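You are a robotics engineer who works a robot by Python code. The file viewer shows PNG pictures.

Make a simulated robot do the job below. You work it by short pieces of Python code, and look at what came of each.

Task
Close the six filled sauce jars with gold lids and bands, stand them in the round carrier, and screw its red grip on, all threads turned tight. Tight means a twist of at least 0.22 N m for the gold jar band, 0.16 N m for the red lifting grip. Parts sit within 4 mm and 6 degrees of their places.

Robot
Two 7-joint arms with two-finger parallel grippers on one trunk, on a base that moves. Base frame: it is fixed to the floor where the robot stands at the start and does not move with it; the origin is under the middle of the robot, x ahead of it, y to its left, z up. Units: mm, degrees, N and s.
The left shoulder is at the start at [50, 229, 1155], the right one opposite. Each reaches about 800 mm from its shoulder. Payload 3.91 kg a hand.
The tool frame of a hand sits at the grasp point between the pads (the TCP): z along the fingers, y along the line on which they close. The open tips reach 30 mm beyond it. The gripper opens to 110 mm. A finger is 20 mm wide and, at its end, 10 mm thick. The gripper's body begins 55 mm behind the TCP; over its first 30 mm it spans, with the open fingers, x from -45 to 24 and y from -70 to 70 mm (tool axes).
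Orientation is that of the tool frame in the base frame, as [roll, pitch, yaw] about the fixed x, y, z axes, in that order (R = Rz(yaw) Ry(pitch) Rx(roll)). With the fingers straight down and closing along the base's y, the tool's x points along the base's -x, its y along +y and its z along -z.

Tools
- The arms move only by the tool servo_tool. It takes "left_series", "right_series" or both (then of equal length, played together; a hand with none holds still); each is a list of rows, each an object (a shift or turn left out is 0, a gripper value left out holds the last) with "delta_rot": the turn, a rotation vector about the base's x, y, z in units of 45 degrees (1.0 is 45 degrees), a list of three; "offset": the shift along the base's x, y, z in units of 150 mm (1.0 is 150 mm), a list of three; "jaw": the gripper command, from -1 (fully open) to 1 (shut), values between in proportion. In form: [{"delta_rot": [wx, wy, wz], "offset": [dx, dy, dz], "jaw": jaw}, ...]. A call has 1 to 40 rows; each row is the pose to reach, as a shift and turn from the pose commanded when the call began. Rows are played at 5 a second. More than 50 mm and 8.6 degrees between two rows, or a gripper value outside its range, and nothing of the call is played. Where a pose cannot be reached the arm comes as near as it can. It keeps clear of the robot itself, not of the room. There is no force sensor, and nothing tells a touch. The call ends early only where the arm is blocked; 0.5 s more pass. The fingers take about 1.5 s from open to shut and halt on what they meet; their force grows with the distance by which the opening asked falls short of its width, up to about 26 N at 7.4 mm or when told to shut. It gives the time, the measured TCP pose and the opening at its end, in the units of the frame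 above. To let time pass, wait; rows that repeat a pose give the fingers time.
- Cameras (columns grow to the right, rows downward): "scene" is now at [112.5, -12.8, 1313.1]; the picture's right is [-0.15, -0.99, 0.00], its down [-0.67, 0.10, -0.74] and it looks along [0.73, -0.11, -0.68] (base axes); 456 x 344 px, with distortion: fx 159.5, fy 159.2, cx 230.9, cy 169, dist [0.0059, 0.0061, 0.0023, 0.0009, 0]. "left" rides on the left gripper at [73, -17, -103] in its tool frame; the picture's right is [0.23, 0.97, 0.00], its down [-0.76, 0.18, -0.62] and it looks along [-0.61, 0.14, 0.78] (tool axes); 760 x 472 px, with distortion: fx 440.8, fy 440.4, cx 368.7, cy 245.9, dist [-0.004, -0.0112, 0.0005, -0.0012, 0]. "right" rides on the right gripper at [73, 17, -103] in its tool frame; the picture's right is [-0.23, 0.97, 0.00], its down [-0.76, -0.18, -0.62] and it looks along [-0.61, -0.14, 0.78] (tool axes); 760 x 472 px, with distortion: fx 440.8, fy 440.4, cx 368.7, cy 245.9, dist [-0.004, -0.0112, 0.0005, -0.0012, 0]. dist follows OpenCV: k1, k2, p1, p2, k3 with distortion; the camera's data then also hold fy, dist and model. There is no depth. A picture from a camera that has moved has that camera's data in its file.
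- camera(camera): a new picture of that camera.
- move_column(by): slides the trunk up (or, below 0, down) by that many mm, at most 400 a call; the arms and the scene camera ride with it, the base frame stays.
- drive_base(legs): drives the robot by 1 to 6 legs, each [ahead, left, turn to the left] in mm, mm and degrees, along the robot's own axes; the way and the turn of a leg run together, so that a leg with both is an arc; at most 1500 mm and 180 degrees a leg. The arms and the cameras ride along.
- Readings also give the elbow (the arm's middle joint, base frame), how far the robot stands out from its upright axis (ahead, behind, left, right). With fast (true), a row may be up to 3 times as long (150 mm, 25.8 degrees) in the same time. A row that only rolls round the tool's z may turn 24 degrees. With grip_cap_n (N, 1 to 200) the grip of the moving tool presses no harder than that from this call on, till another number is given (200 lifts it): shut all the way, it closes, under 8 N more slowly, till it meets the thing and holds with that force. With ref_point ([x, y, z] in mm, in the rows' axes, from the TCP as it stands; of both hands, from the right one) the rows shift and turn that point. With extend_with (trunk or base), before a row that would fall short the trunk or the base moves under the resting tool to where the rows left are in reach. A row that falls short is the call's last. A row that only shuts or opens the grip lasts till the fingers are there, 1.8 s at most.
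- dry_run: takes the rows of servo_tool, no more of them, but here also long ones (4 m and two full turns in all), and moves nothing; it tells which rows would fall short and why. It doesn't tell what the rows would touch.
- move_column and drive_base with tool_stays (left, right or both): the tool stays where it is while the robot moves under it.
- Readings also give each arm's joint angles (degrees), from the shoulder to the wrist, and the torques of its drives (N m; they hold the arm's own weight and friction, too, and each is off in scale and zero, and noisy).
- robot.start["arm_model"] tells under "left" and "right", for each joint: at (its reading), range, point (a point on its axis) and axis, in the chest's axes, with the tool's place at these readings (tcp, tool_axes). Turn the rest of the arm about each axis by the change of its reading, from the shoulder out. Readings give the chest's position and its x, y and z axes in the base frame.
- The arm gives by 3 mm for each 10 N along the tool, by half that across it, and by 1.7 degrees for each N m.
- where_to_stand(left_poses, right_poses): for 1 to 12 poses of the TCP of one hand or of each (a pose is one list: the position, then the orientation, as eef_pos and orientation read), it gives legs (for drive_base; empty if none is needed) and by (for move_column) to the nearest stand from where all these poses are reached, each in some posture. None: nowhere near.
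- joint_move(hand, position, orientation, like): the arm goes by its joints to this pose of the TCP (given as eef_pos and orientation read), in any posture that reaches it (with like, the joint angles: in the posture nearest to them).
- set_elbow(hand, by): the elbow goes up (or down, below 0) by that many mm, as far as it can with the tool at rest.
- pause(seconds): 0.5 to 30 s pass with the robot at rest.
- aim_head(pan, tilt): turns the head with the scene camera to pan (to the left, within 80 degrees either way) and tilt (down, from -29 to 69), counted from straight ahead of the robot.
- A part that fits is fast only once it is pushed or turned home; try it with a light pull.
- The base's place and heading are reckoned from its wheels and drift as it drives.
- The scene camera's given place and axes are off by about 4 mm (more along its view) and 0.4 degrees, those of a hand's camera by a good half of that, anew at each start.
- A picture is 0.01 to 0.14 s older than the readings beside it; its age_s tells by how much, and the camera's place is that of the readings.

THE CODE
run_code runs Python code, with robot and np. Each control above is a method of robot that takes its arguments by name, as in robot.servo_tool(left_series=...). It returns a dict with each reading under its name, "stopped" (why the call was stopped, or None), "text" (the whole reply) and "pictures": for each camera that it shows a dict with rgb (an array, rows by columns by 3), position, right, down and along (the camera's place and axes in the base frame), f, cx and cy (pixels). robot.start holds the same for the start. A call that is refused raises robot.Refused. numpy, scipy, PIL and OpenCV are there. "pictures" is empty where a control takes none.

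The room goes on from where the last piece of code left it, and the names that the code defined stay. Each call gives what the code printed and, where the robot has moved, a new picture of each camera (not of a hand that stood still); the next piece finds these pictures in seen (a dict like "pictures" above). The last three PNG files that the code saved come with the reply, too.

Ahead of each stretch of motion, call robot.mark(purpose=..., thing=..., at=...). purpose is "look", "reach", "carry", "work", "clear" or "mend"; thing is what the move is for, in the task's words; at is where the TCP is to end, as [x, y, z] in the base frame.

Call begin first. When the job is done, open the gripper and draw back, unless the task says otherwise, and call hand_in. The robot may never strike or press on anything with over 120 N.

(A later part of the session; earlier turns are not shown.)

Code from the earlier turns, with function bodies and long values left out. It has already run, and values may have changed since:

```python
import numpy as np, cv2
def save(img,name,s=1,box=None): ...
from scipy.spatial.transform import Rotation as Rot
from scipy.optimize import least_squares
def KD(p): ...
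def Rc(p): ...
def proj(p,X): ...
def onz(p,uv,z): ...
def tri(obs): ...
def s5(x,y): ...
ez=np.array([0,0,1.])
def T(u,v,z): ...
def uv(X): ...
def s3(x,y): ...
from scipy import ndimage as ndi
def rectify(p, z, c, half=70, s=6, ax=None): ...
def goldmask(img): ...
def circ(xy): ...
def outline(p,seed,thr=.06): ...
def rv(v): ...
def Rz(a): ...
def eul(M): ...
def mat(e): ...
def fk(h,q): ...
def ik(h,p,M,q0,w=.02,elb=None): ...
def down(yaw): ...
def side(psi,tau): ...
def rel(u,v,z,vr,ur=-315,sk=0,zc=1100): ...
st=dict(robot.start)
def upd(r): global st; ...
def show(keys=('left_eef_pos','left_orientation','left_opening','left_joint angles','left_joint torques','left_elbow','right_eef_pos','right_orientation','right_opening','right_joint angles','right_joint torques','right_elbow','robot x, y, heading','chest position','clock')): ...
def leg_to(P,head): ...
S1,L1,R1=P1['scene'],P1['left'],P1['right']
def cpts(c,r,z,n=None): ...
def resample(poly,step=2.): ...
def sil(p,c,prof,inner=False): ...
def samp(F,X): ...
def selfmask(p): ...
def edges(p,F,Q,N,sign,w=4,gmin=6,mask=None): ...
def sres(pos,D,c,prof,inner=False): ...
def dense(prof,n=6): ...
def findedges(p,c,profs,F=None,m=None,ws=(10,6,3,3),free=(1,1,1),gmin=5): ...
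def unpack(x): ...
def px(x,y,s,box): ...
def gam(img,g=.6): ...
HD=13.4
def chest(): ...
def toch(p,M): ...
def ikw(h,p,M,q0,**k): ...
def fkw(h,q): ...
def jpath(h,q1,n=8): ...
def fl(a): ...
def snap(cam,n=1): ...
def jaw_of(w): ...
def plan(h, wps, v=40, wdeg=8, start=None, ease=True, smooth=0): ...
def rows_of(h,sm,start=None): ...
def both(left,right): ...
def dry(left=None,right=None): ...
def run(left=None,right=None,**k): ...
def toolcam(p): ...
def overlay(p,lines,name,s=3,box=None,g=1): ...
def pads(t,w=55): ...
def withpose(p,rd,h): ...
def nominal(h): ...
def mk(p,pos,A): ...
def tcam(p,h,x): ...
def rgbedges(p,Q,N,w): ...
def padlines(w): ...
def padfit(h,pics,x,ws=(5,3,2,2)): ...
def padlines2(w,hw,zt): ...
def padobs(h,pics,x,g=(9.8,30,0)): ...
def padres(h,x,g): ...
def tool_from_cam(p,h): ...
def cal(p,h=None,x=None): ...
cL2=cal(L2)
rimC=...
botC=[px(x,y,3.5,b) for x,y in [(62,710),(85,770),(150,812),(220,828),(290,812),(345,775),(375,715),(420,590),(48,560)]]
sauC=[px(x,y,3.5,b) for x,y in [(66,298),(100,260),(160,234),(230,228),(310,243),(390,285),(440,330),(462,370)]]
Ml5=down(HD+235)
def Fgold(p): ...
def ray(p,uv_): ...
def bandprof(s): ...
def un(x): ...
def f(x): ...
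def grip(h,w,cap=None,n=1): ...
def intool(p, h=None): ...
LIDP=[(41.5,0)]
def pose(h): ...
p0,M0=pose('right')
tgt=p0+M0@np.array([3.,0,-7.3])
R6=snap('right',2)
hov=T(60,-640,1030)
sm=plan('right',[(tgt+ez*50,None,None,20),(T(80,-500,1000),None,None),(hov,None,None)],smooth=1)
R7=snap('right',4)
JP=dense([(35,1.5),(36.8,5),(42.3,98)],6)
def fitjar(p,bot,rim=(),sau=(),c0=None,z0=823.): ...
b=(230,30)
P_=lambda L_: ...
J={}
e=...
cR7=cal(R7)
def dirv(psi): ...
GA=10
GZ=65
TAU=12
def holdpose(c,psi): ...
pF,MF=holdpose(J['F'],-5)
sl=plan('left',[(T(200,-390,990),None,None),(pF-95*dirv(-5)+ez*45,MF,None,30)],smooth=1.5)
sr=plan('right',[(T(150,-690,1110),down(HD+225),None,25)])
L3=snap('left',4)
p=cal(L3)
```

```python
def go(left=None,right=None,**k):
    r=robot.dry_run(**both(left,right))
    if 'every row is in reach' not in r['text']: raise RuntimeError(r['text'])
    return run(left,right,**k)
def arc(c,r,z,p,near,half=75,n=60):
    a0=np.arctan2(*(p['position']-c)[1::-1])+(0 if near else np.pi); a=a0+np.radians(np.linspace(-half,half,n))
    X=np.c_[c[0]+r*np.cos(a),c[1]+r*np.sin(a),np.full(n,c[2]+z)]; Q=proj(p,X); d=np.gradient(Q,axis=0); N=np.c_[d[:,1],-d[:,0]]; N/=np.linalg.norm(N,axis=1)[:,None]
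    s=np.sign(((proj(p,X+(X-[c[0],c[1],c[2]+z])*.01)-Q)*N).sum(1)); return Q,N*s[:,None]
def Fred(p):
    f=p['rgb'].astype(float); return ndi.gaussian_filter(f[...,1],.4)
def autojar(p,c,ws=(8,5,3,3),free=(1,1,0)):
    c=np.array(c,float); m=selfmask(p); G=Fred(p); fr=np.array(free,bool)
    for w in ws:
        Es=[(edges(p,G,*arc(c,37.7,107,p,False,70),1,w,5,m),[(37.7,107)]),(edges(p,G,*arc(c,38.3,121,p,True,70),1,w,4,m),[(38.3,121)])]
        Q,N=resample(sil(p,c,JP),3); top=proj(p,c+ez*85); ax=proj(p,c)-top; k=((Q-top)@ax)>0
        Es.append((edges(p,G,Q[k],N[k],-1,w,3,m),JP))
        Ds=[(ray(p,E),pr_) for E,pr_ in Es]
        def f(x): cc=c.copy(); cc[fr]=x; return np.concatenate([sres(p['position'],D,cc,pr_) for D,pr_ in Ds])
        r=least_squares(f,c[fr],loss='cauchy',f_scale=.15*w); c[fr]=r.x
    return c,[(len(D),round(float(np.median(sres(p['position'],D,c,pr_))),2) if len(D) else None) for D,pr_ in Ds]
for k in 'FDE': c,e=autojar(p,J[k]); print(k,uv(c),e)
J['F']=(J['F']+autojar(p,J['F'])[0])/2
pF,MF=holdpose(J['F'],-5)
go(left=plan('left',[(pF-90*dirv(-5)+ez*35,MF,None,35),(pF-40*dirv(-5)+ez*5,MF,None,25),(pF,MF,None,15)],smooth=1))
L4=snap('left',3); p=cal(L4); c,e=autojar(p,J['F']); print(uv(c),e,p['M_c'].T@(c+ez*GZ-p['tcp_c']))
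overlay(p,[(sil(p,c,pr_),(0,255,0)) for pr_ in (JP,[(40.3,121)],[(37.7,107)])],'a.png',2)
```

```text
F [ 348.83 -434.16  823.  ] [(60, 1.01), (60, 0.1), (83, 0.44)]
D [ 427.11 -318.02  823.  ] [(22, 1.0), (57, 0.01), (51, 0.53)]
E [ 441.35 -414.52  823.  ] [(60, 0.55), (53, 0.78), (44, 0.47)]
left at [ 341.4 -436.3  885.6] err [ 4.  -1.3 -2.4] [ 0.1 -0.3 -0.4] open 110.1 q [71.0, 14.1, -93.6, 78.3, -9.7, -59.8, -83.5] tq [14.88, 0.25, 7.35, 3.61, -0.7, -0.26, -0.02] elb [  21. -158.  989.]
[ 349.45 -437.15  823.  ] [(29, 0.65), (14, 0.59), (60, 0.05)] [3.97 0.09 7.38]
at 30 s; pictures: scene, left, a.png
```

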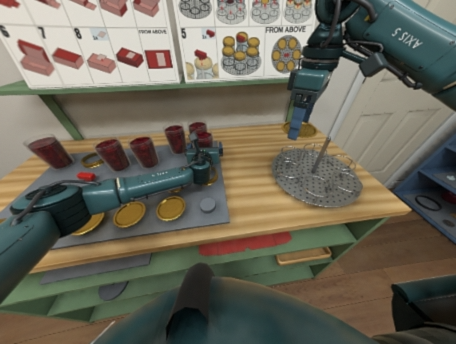

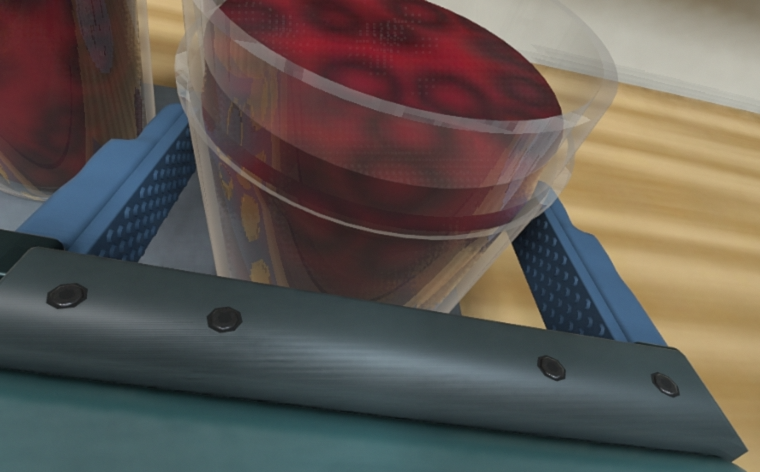

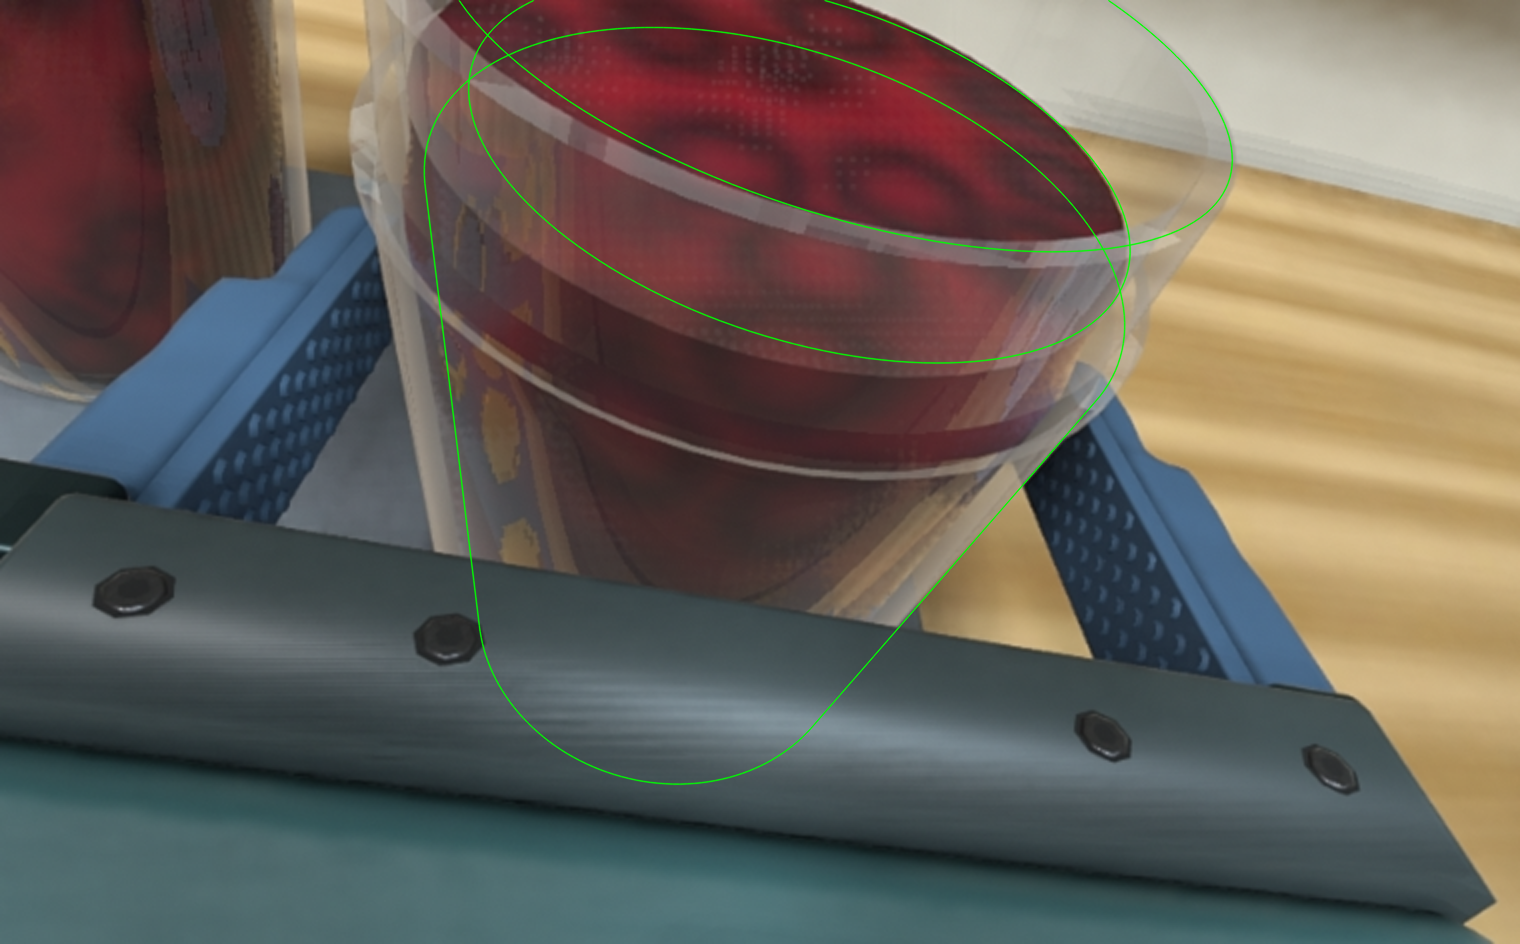

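```python
Q2=lambda L_:[px(x,y,2,(0,0)) for x,y in L_]
feat={'rin':Q2([(440,15),(520,75),(620,135),(740,187),(860,220),(980,238),(1060,240),(1125,230)]),
'rout':Q2([(470,78),(600,155),(730,208),(860,245),(1000,267),(1100,262),(1175,243),(1235,160),(1215,90),(1170,35)]),
'sau':Q2([(880,8),(980,58),(1060,125),(1110,190),(420,150),(500,232),(620,305),(760,355),(900,377),(1000,365)]),
'body':Q2([(385,280),(410,420),(435,550),(1080,425),(1000,520),(910,622)])}
p=cal(L4); pos=p['position']
def f(x):
    c=[x[0],x[1],823]
    return np.r_[sres(pos,ray(p,feat['rin']),c,[(x[2],x[4])]),sres(pos,ray(p,feat['rout']),c,[(x[3],x[4]-.3)]),sres(pos,ray(p,feat['sau']),c,[(x[5],x[6])]),sres(pos,ray(p,feat['body']),c,dense([(36.8+x[7],5),(42.3+x[7],98)],20)),(x[7]-.3)*1.]
r=least_squares(f,[*J['F'][:2],38,40.3,121,37.7,107,0],loss='soft_l1',f_scale=.3); print(uv([*r.x[:2],0]),r.x[2:],r.fun.round(1)); c=np.r_[r.x[:2],823]
print(p['M_c'].T@(c+ez*GZ-p['tcp_c']), uv(p['tcp_c']),uv(L4['tcp']))
x=r.x
overlay(p,[(sil(p,c,pr_),(0,255,0)) for pr_ in (JP,[(x[2],x[4])],[(x[3],x[4]-.3)],[(x[5],x[6])])],'a.png',3,(150,0,650,330),.8)
```

```text
[ 344.66 -433.1     0.  ] [ 38.91  41.36 123.72  38.41 109.99   0.25] [-0.  -0.5 -0.2  0.1  0.1  0.1  0.2  0.  -0.  -0.1 -0.1  0.1  0.3  0.  -0.1 -0.8 -0.2  0.6  0.3  0.2 -1.1 -0.9  0.7  0.1 -0.  -0.   0.2 -0.3 -0.  -0.1 -0.3
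 -0.1  0.2  0.2 -0. ]
[ 2.92 -3.48  2.33] [ 341.47 -436.29  885.61] [ 341.4  -436.27  885.5 ]
at 30 s; pictures: a.png
```

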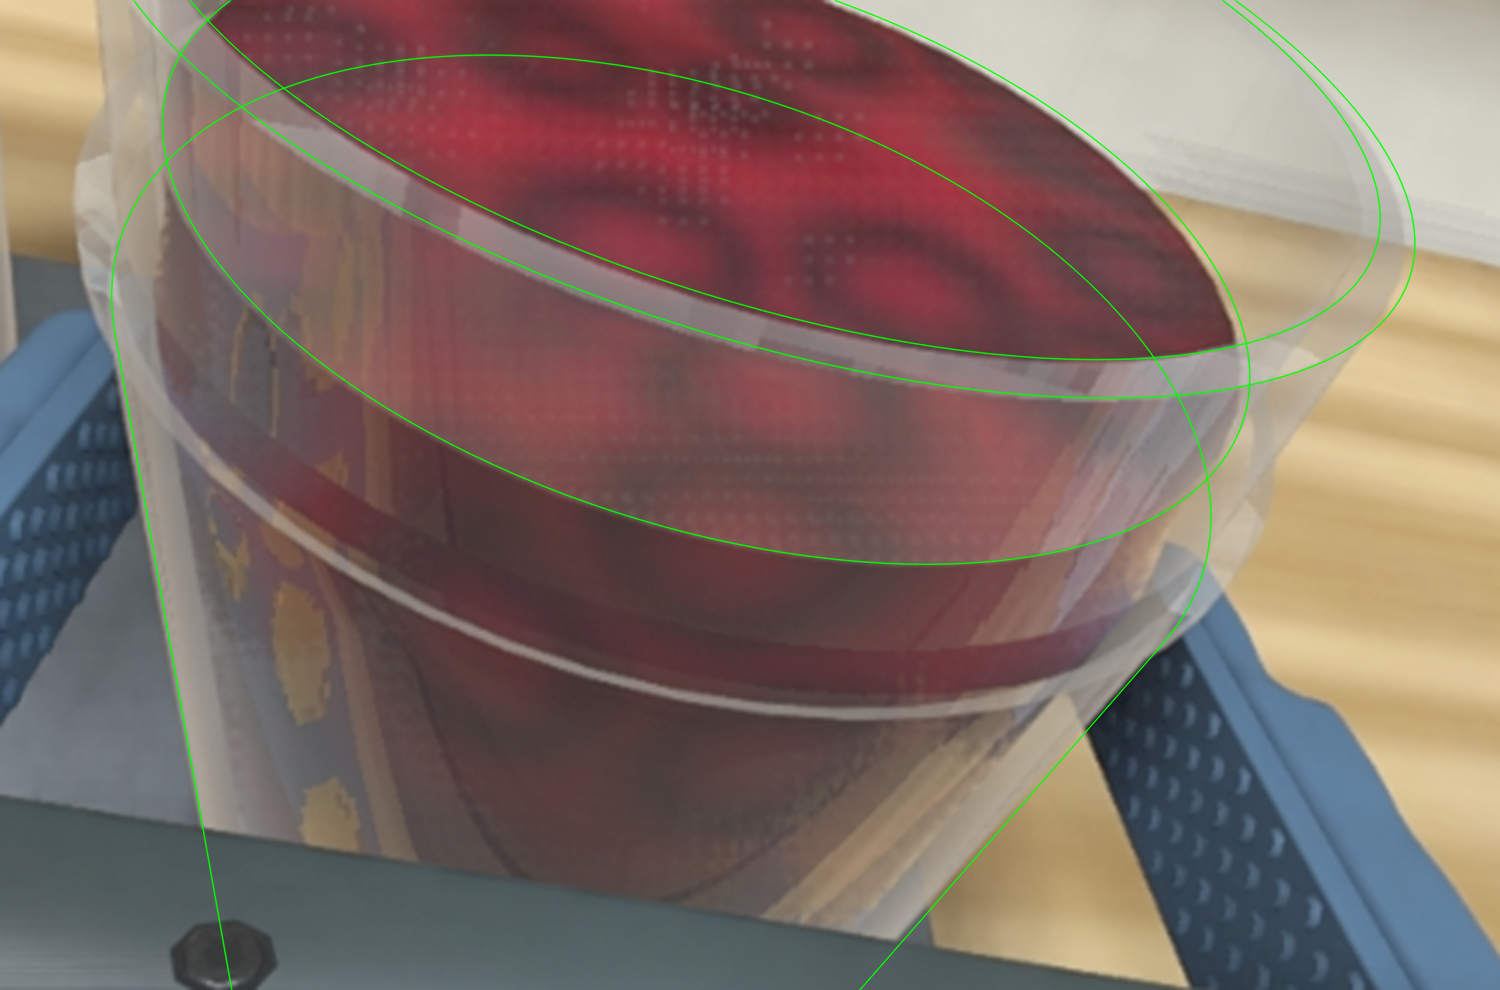

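```python
J['F']=T(345.3,-433.3,823)
pF,MF=holdpose(J['F'],-5)
go(left=plan('left',[(pF,MF,92,4)]))
grip('left',0,200)
L5=snap('left',3); p=cal(L5)
overlay(p,[(sil(p,J['F'],pr_),(0,255,0)) for pr_ in (JP,[(x[2],x[4])],[(x[3],x[4]-.3)],[(x[5],x[6])])],'a.png',3,(150,0,650,330),.8)
```

```text
left at [ 334.5 -432.3  888.9] err [-0.8 -0.1  0.9] [-0.3  0.2  0.1] open 92.0 q [71.1, 15.2, -93.2, 80.7, -8.7, -61.3, -84.0] tq [13.91, 0.68, 7.81, 3.17, -0.89, -0.18, 0.03] elb [  19. -150.  992.]
left opening 78.3 tq [14.53, -1.64, 7.48, 4.01, -0.76, 0.16, 0.0]
at 31 s; pictures: scene, left, a.png
```

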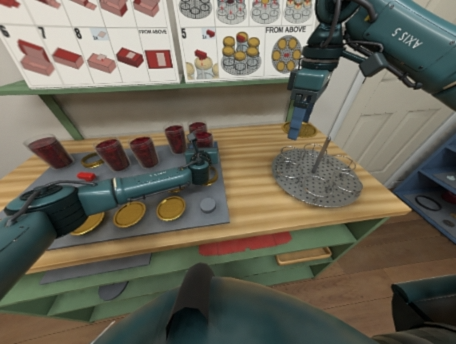

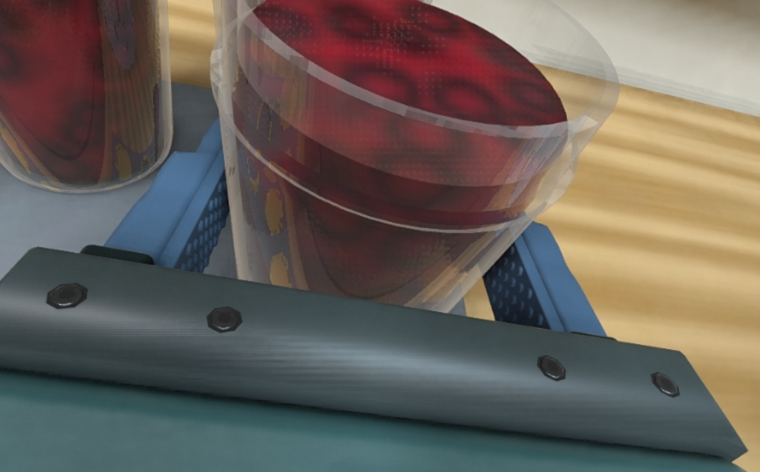

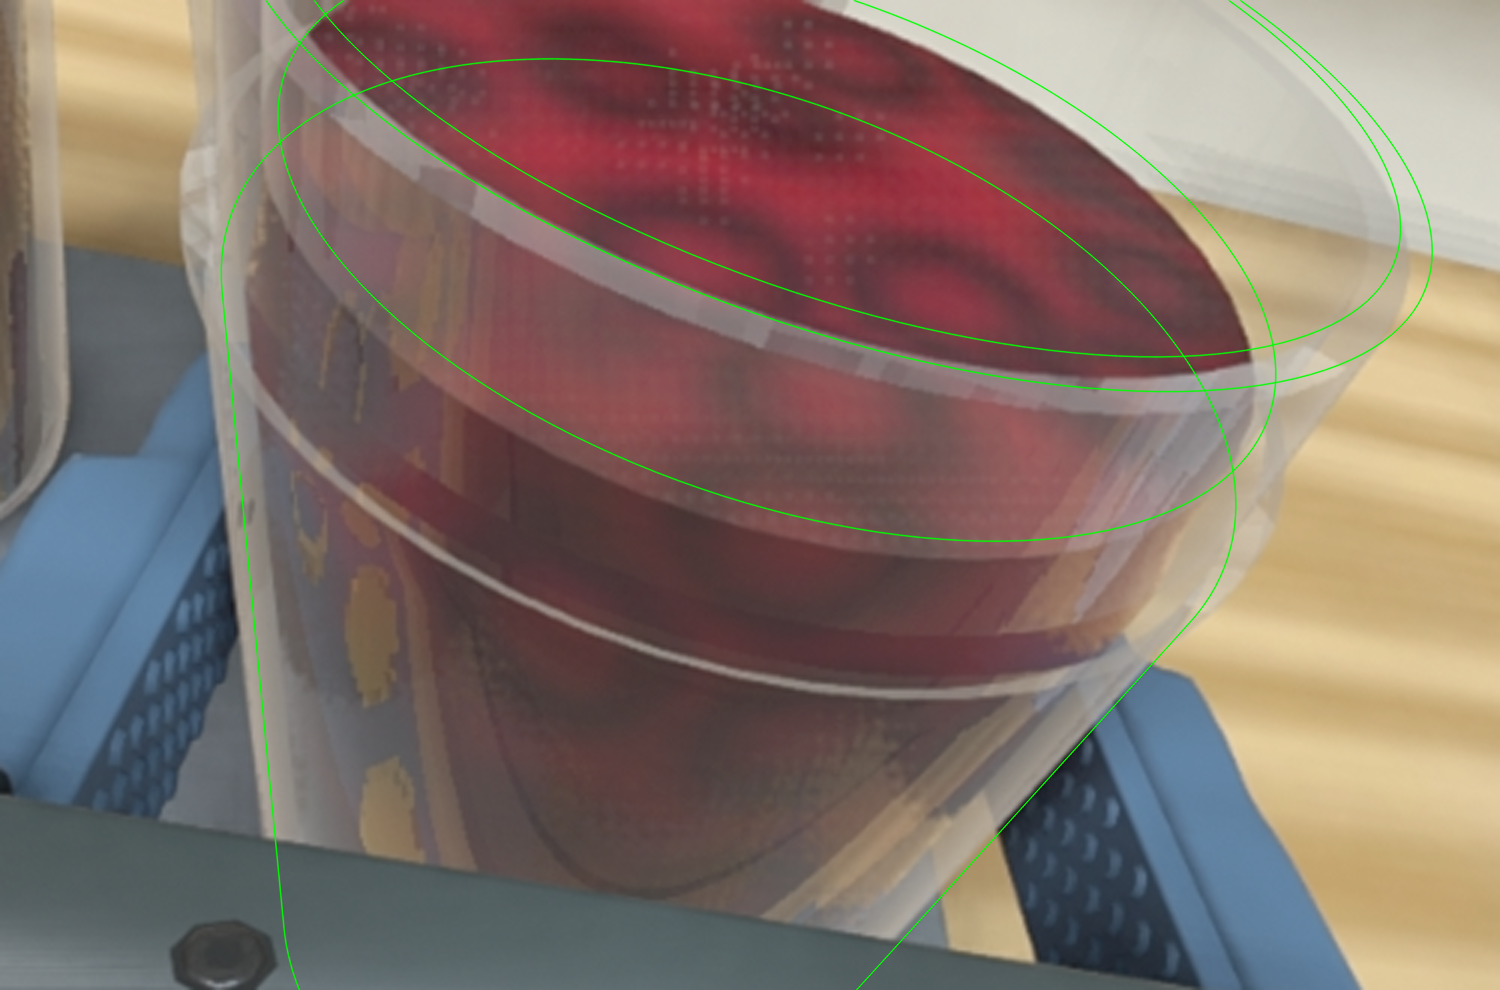

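```python
p=cal(R1,'right'); b=(660,60)
for (t_,bt) in [((213,100),(165,100)),((110,600),(62,600))]:
    X=uv(onz(p,px(*t_,8,b),823)); zs=np.arange(810,823,.2); e=[abs(uv(onz(p,px(*bt,8,b),z))[1]-X[1]) for z in zs]; print(X,823-zs[np.argmin(e)])
p=cal(R7); save(gam(R7['rgb']),'a.png',2)
p=cal(R1,'right'); b=(140,0)
print('plate edge',[uv(onz(p,px(x,y,4,b),823)).round() for x,y in [(1333,620),(1300,450),(1280,860),(640,25),(55,560)]])
```

```text
[ 160.32 -488.65  823.  ] 8.599999999999
[ 220.1  -488.63  823.  ] 9.399999999999181
plate edge [array([ 199., -677.,  823.]), array([ 154., -681.,  823.]), array([ 267., -697.,  823.]), array([  37., -800.,  823.]), array([ 114., -972.,  823.])]
at 31 s; pictures: a.png
```

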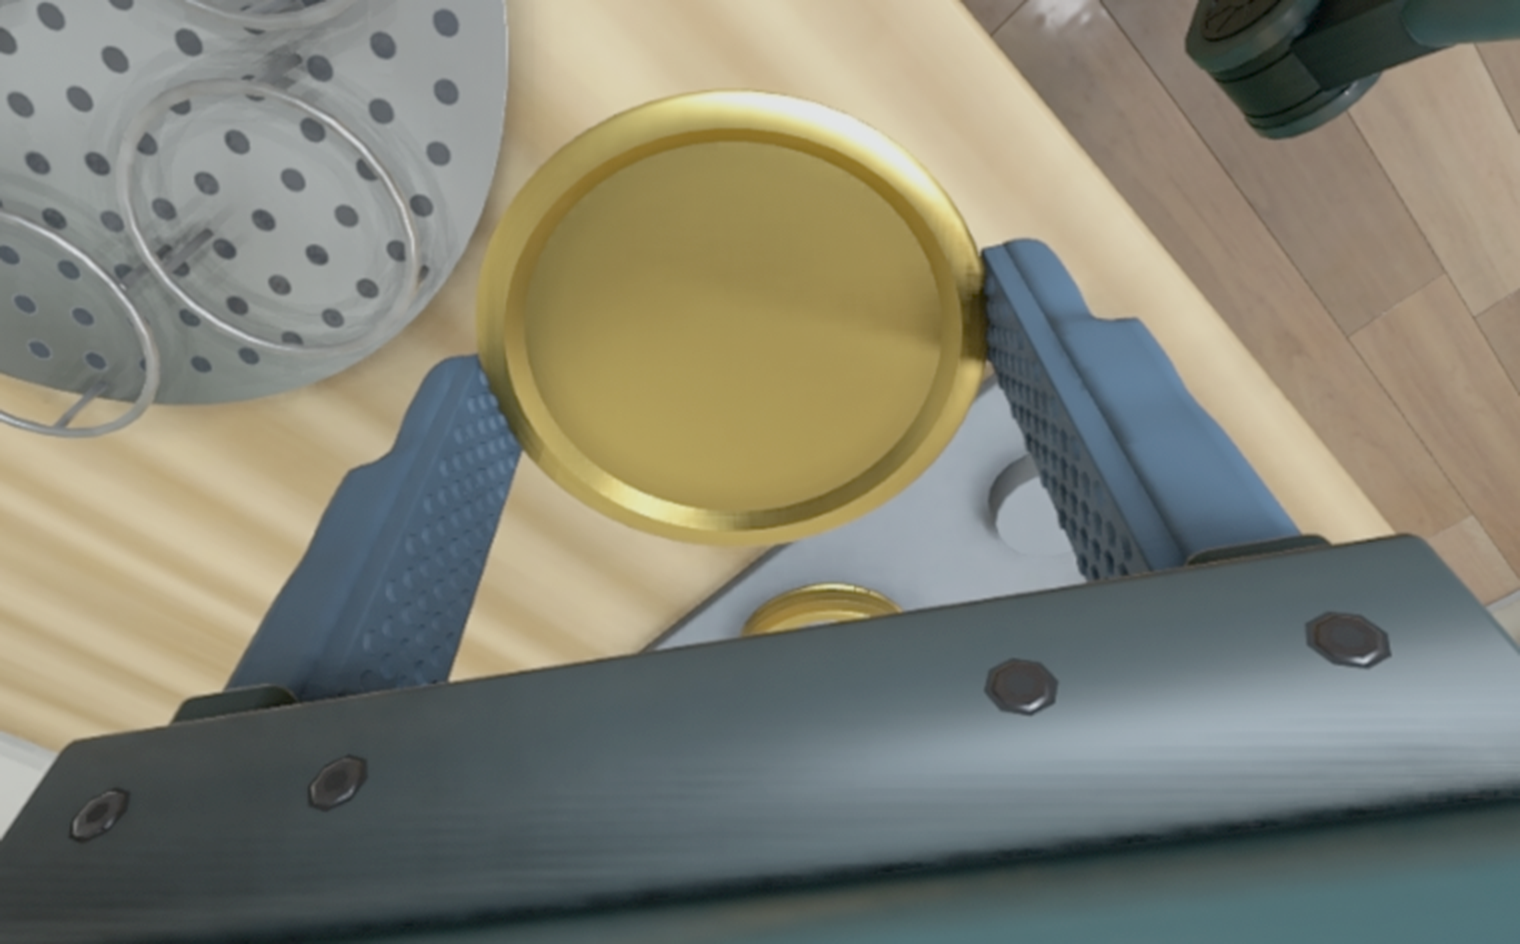

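```python
def jacT(h):
    q=np.array(st[h+'_joint angles']); p,M,_=fk(h,q); Jm=[]
    for i in range(7):
        d=q.copy(); d[i]+=.01; p2,M2,_=fk(h,d); Jm.append(np.r_[(p2-p)/1000,Rot.from_matrix(M2@M.T).as_rotvec()]/np.radians(.01))
    return np.array(Jm)
def tq(h): return np.array(st[h+'_joint torques'])
SIG=np.array([.4,.4,.25,.25,.08,.08,.03])
def force(h,t0):
    # force of the surroundings on the hand, from the change of the drive torques
    Jm=jacT(h)[:,:3]; return -np.linalg.lstsq(Jm/SIG[:,None],(tq(h)-t0)/SIG,rcond=None)[0]
SP={1:T(300,-600,817)}
p1,M1=holdpose(SP[1],-8); p1=p1+ez*.9
robot.mark(purpose='carry',thing='first sauce jar',at=fl(p1))
p0,M0=pose('left')
go(left=plan('left',[(p0+ez*20,None,None,10),(p1+ez*26,M1,None,28),(p1+ez*5,M1,None,9)],smooth=1))
t_air=tq('left'); L6=snap('left',2)
for dz in (2,-.5):
    go(left=plan('left',[(p1+ez*dz,M1,None,3)])); print('F',force('left',t_air))
```

```text
left at [ 292.2 -599.6  890. ] err [ 2.3 -0.5  2.1] [0.2 0.  0.1] open 78.3 q [70.0, -11.3, -94.4, 61.8, -8.3, -66.2, -85.1] tq [17.76, -2.65, 7.89, 3.7, -1.94, -0.28, -0.04] elb [  16. -293.  986.]
left at [ 289.9 -598.6  885.5] err [-0.2 -0.1  0.6] [0.2 0.  0.1] open 78.3 q [69.4, -10.9, -94.7, 62.3, -8.9, -66.4, -84.6] tq [17.57, -2.81, 8.41, 4.18, -1.88, -0.3, -0.03] elb [  15. -291.  982.]
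F [ 1.36 -0.33 -0.36]
left at [ 289.2 -598.5  882.1] err [-0.9 -0.1 -0.3] [-0.3  0.2 -0.5] open 78.3 q [69.1, -10.6, -94.8, 62.7, -9.1, -65.9, -84.1] tq [16.75, -2.48, 7.99, 4.11, -2.07, -0.4, -0.01] elb [  11. -293.  978.]
F [ 2.03 -1.05 -0.63]
at 36 s; pictures: scene, left
```

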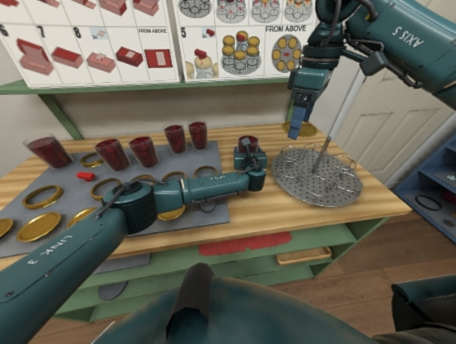

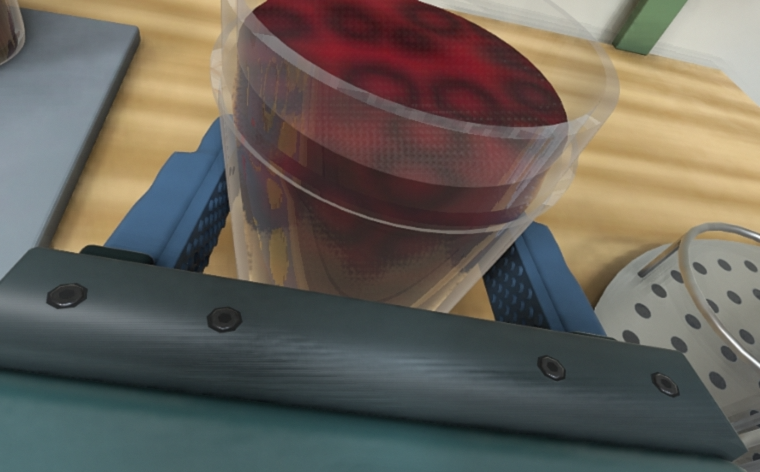

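```python
L7=snap('left',4); p=cal(L7)
save(gam(L7['rgb'],.8),'a.png',6,(0,0,200,260))
```

```text
at 36 s; pictures: a.png
```

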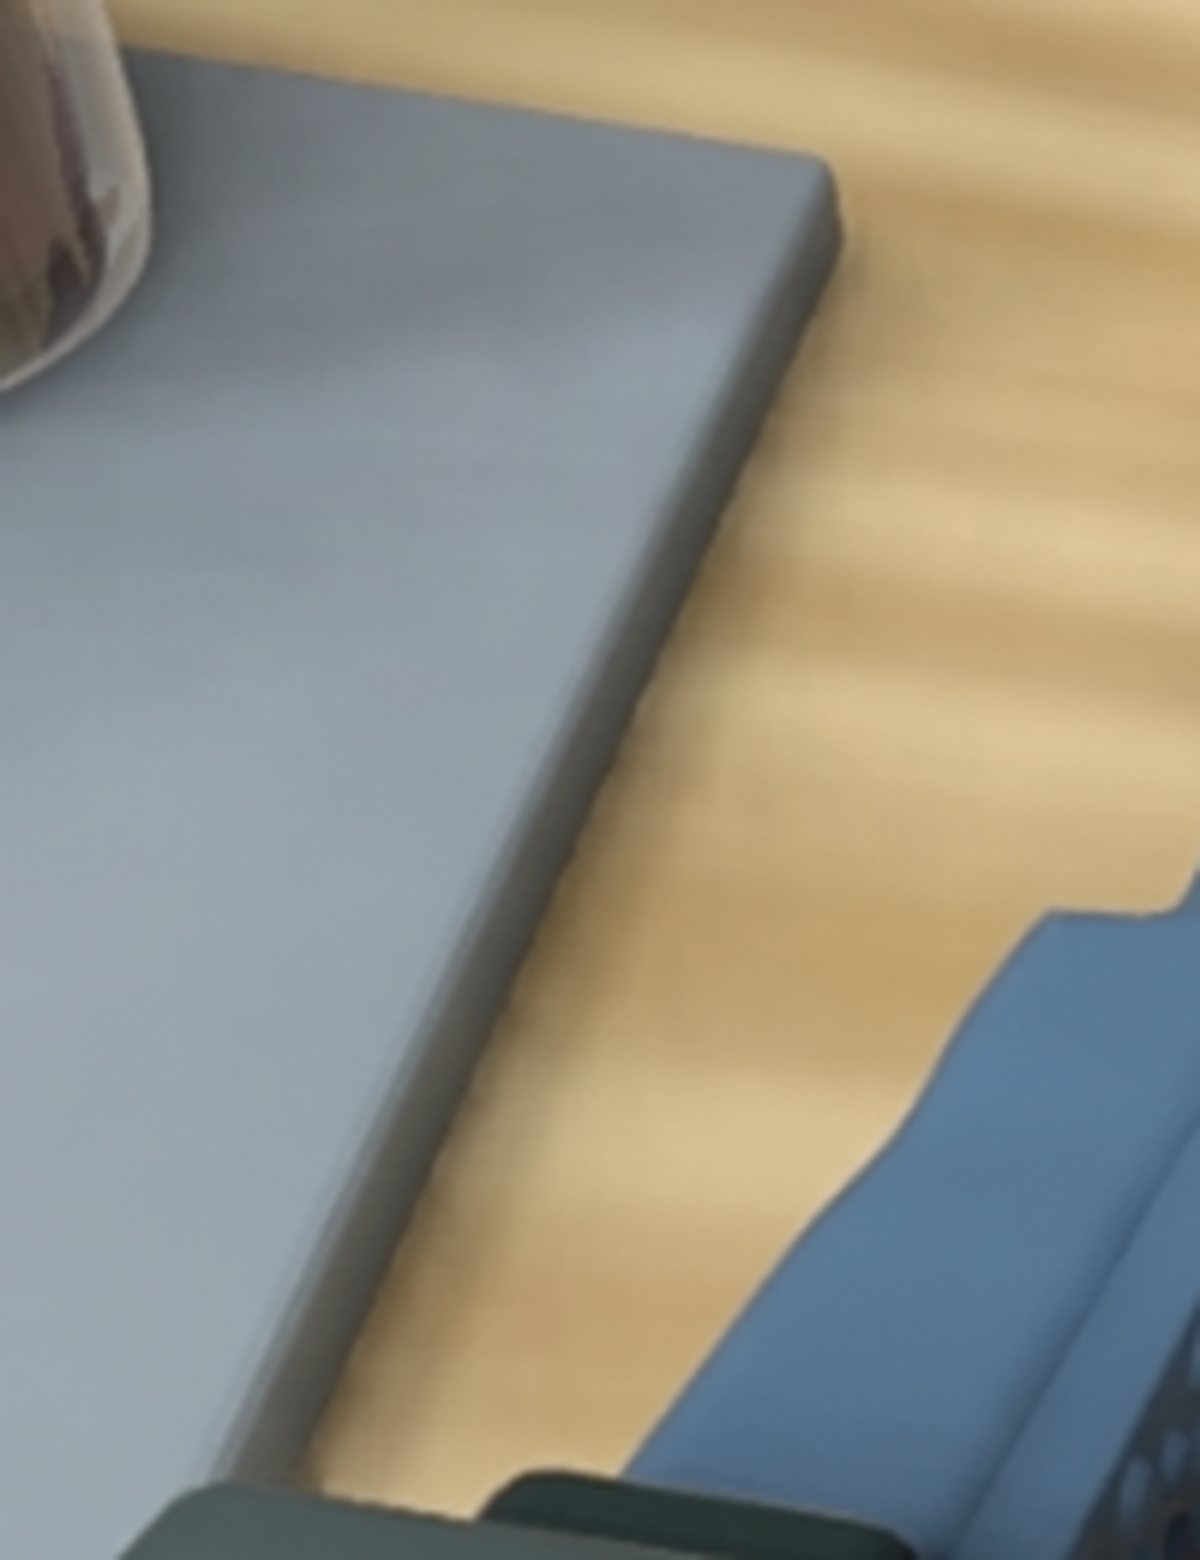

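```python
b=(0,0)
X=onz(p,px(828,160,6,b),823); zs=np.arange(808,823,.1); e=[np.linalg.norm(proj(p,[X[0],X[1],z])-px(844,243,6,b)) for z in zs]; print(uv(X),823-zs[np.argmin(e)],min(e))
X=uv(onz(p,px(300,1300,6,b),823)); e=[abs(uv(onz(p,px(378,1300,6,b),z))[1]-X[1]) for z in zs]; print(X,823-zs[np.argmin(e)])
go(left=plan('left',[(p1+ez*-4.5,M1,None,3)])); print('F',force('left',t_air))
```

```text
[ 485.38 -489.14  823.  ] 8.79999999999859 0.3528800951134065
[ 331.29 -488.83  823.  ] 8.79999999999859
left at [ 290.1 -597.8  879. ] err [-0.1  0.7  0.6] [-0.2 -0.3  0. ] open 78.3 q [68.8, -11.2, -95.0, 61.4, -9.8, -65.8, -83.5] tq [16.84, -2.93, 7.32, 4.41, -1.66, -0.25, -0.03] elb [  12. -293.  980.]
F [ 2.69 -0.46  1.01]
at 37 s; pictures: scene
```

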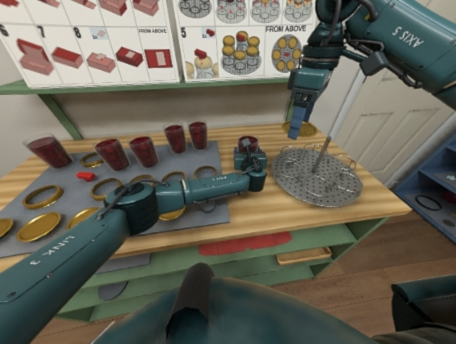

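```python
def nudge(h,d,n=1,rot=(0,0,0),**k):
    d=np.array(d,float); rot=np.array(rot,float)
    r=upd(robot.servo_tool(**{h+'_series':[{'offset':fl(d*(i+1)/n/150),'delta_rot':fl(rot*(i+1)/n/45)} for i in range(n)]},**k))
    p,M=pose(h); print(h,'at',uv(p).round(1),'eul',eul(M).round(1),'open',st[h+'_opening'],'q7',st[h+'_joint angles'][6],'tq',st[h+'_joint torques']); return r
nudge('left',[0,0,-2]); print(force('left',t_air))
L8=snap('left',4)
d=np.abs(L8['rgb'].astype(int)-L7['rgb']).sum(-1).clip(0,255).astype('u1'); save(np.dstack([d]*3),'a.png',2)
```

```text
left at [ 290.7 -598.7  879.1] eul [178.8 -78.4   6.6] open 78.3 q7 -83.4 tq [13.35, -4.47, 6.03, 4.24, -0.87, 0.16, 0.0]
[3.38 1.32 6.11]
at 38 s; pictures: scene, a.png
```

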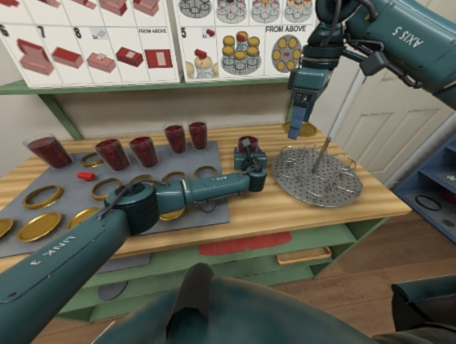

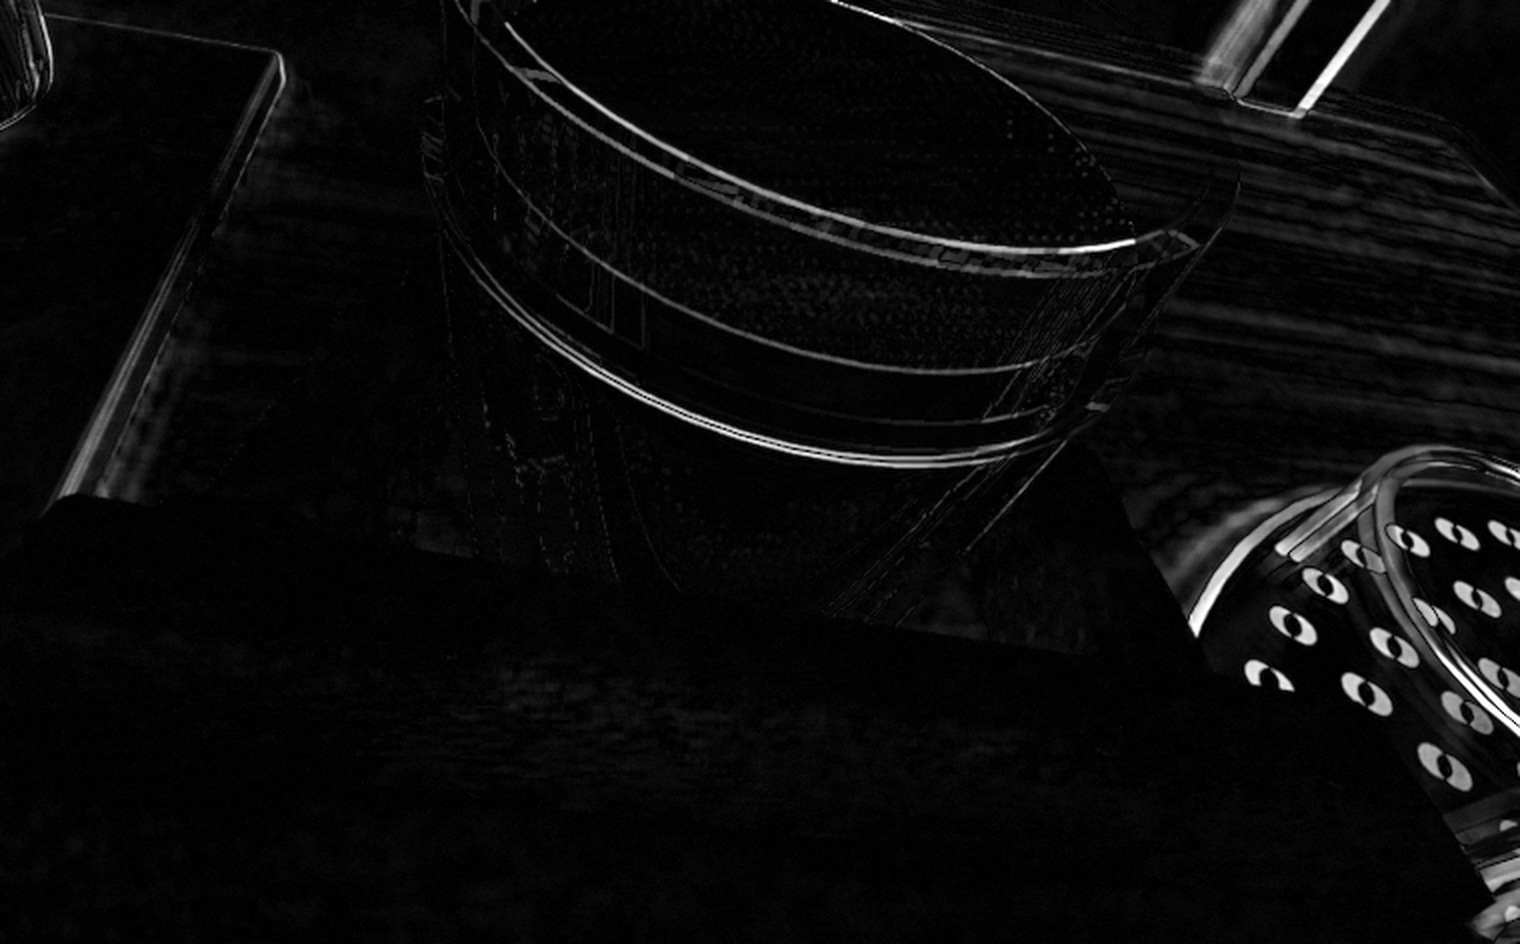

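```python
def jar_from_holder(z0,ga=10.8):
    p,M=pose('left'); d=M[:,2]*[1,1,0]; d/=np.linalg.norm(d); c=p+ga*d; c[2]=z0; return c
jc=jar_from_holder(813); print(uv(jc))
inh=findedges(intool(snap('right',2)),[0,0,-26],[(LIDP,0)])[0]; print(inh)
Mh=down(HD+215)
tg=jc+ez*(122+1.5+14)-Mh@(inh*[1,-1,-1])
robot.mark(purpose='carry',thing='first gold lid',at=fl(tg-ez*14))
go(right=plan('right',[(tg+ez*65+T(-25,-10,0)-T(0,0,0),Mh,None,35),(tg+ez*25,Mh,None,22),(tg,Mh,None,10)],smooth=1))
R8=snap('right',4); L9=snap('left',4)
save(gam(R8['rgb'],.8),'a.png',4,(190,0,560,300)); save(gam(L9['rgb'],.8),'b.png',3,(170,0,670,260))
```

```text
[ 301.41 -600.18  813.  ]
[  0.98   0.1  -25.88]
Traceback (most recent call last):
  File "code42", line 9, in <module>
    go(right=plan('right',[(tg+ez*65+T(-25,-10,0)-T(0,0,0),Mh,None,35),(tg+ez*25,Mh,None,22),(tg,Mh,None,10)],smooth=1))
    ~~^^^^^^^^^^^^^^^^^^^^^^^^^^^^^^^^^^^^^^^^^^^^^^^^^^^^^^^^^^^^^^^^^^^^^^^^^^^^^^^^^^^^^^^^^^^^^^^^^^^^^^^^^^^^^^^^^^
  File "code34", line 4, in go
    if 'every row is in reach' not in r['text']: raise RuntimeError(r['text'])
                                                 ^^^^^^^^^^^^^^^^^^^^^^^^^^^^^
RuntimeError: right hand would fall short: row 3, 4, 5, 6, 7, 8, 9, 10, 11, 12 (row 3: joint 6, 7 at its end (1 is at the shoulder); short by 12.0 mm and 0.0 degrees; another posture of the arm reaches the last pose; with extend_with the robot looks for a place from which the rows are in reach)
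at 38 s; pictures: scene
```

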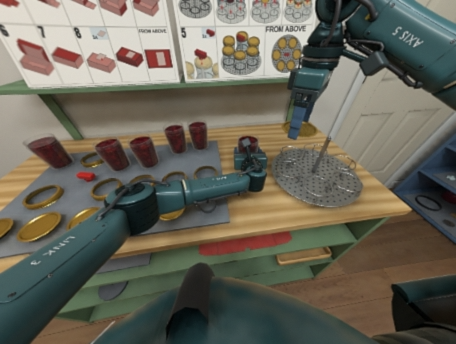

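```python
def simq(h,sm,q=None,pr=True):
    q=np.array(st[h+'_joint angles']) if q is None else np.array(q,float); out=[]
    for p,M,j in sm:
        q,e=ikw(h,p,M,q,w=.01); out.append((q,e))
    if pr: print('sim end',q.round(),'max err',round(max(e for _,e in out),1),'elb',uv(fkw(h,q)[2][3]).round())
    return out
Mh=down(HD+190)
tg=jc+ez*(122+1.5+14)-Mh@(inh*[1,-1,-1])
sm=plan('right',[(tg+ez*60+T(-30,-10,0)-T(0,0,0),Mh,None,35),(tg+ez*25,Mh,None,22),(tg,Mh,None,10)],smooth=1); simq('right',sm)
go(right=sm)
R8=snap('right',4); L9=snap('left',4)
save(gam(R8['rgb'],.8),'a.png',4,(190,0,560,300)); save(gam(L9['rgb'],.8),'b.png',3,(170,0,670,260))
```

```text
sim end [  96.   15.  -86.   45.  -89.   98. -160.] max err 6.0 elb [  36. -732. 1125.]
right at [ 303.  -599.6  978.7] err [0.5 0.5 2.3] [-0.3 -0.4 -0.1] open 82.2 q [97.8, 14.6, -89.8, 44.5, -86.7, 96.8, -159.8] tq [18.21, 0.69, 3.75, -0.45, -0.01, -0.05, -0.03] elb [  36. -732. 1132.]
at 40 s; pictures: scene, right, a.png, b.png
```

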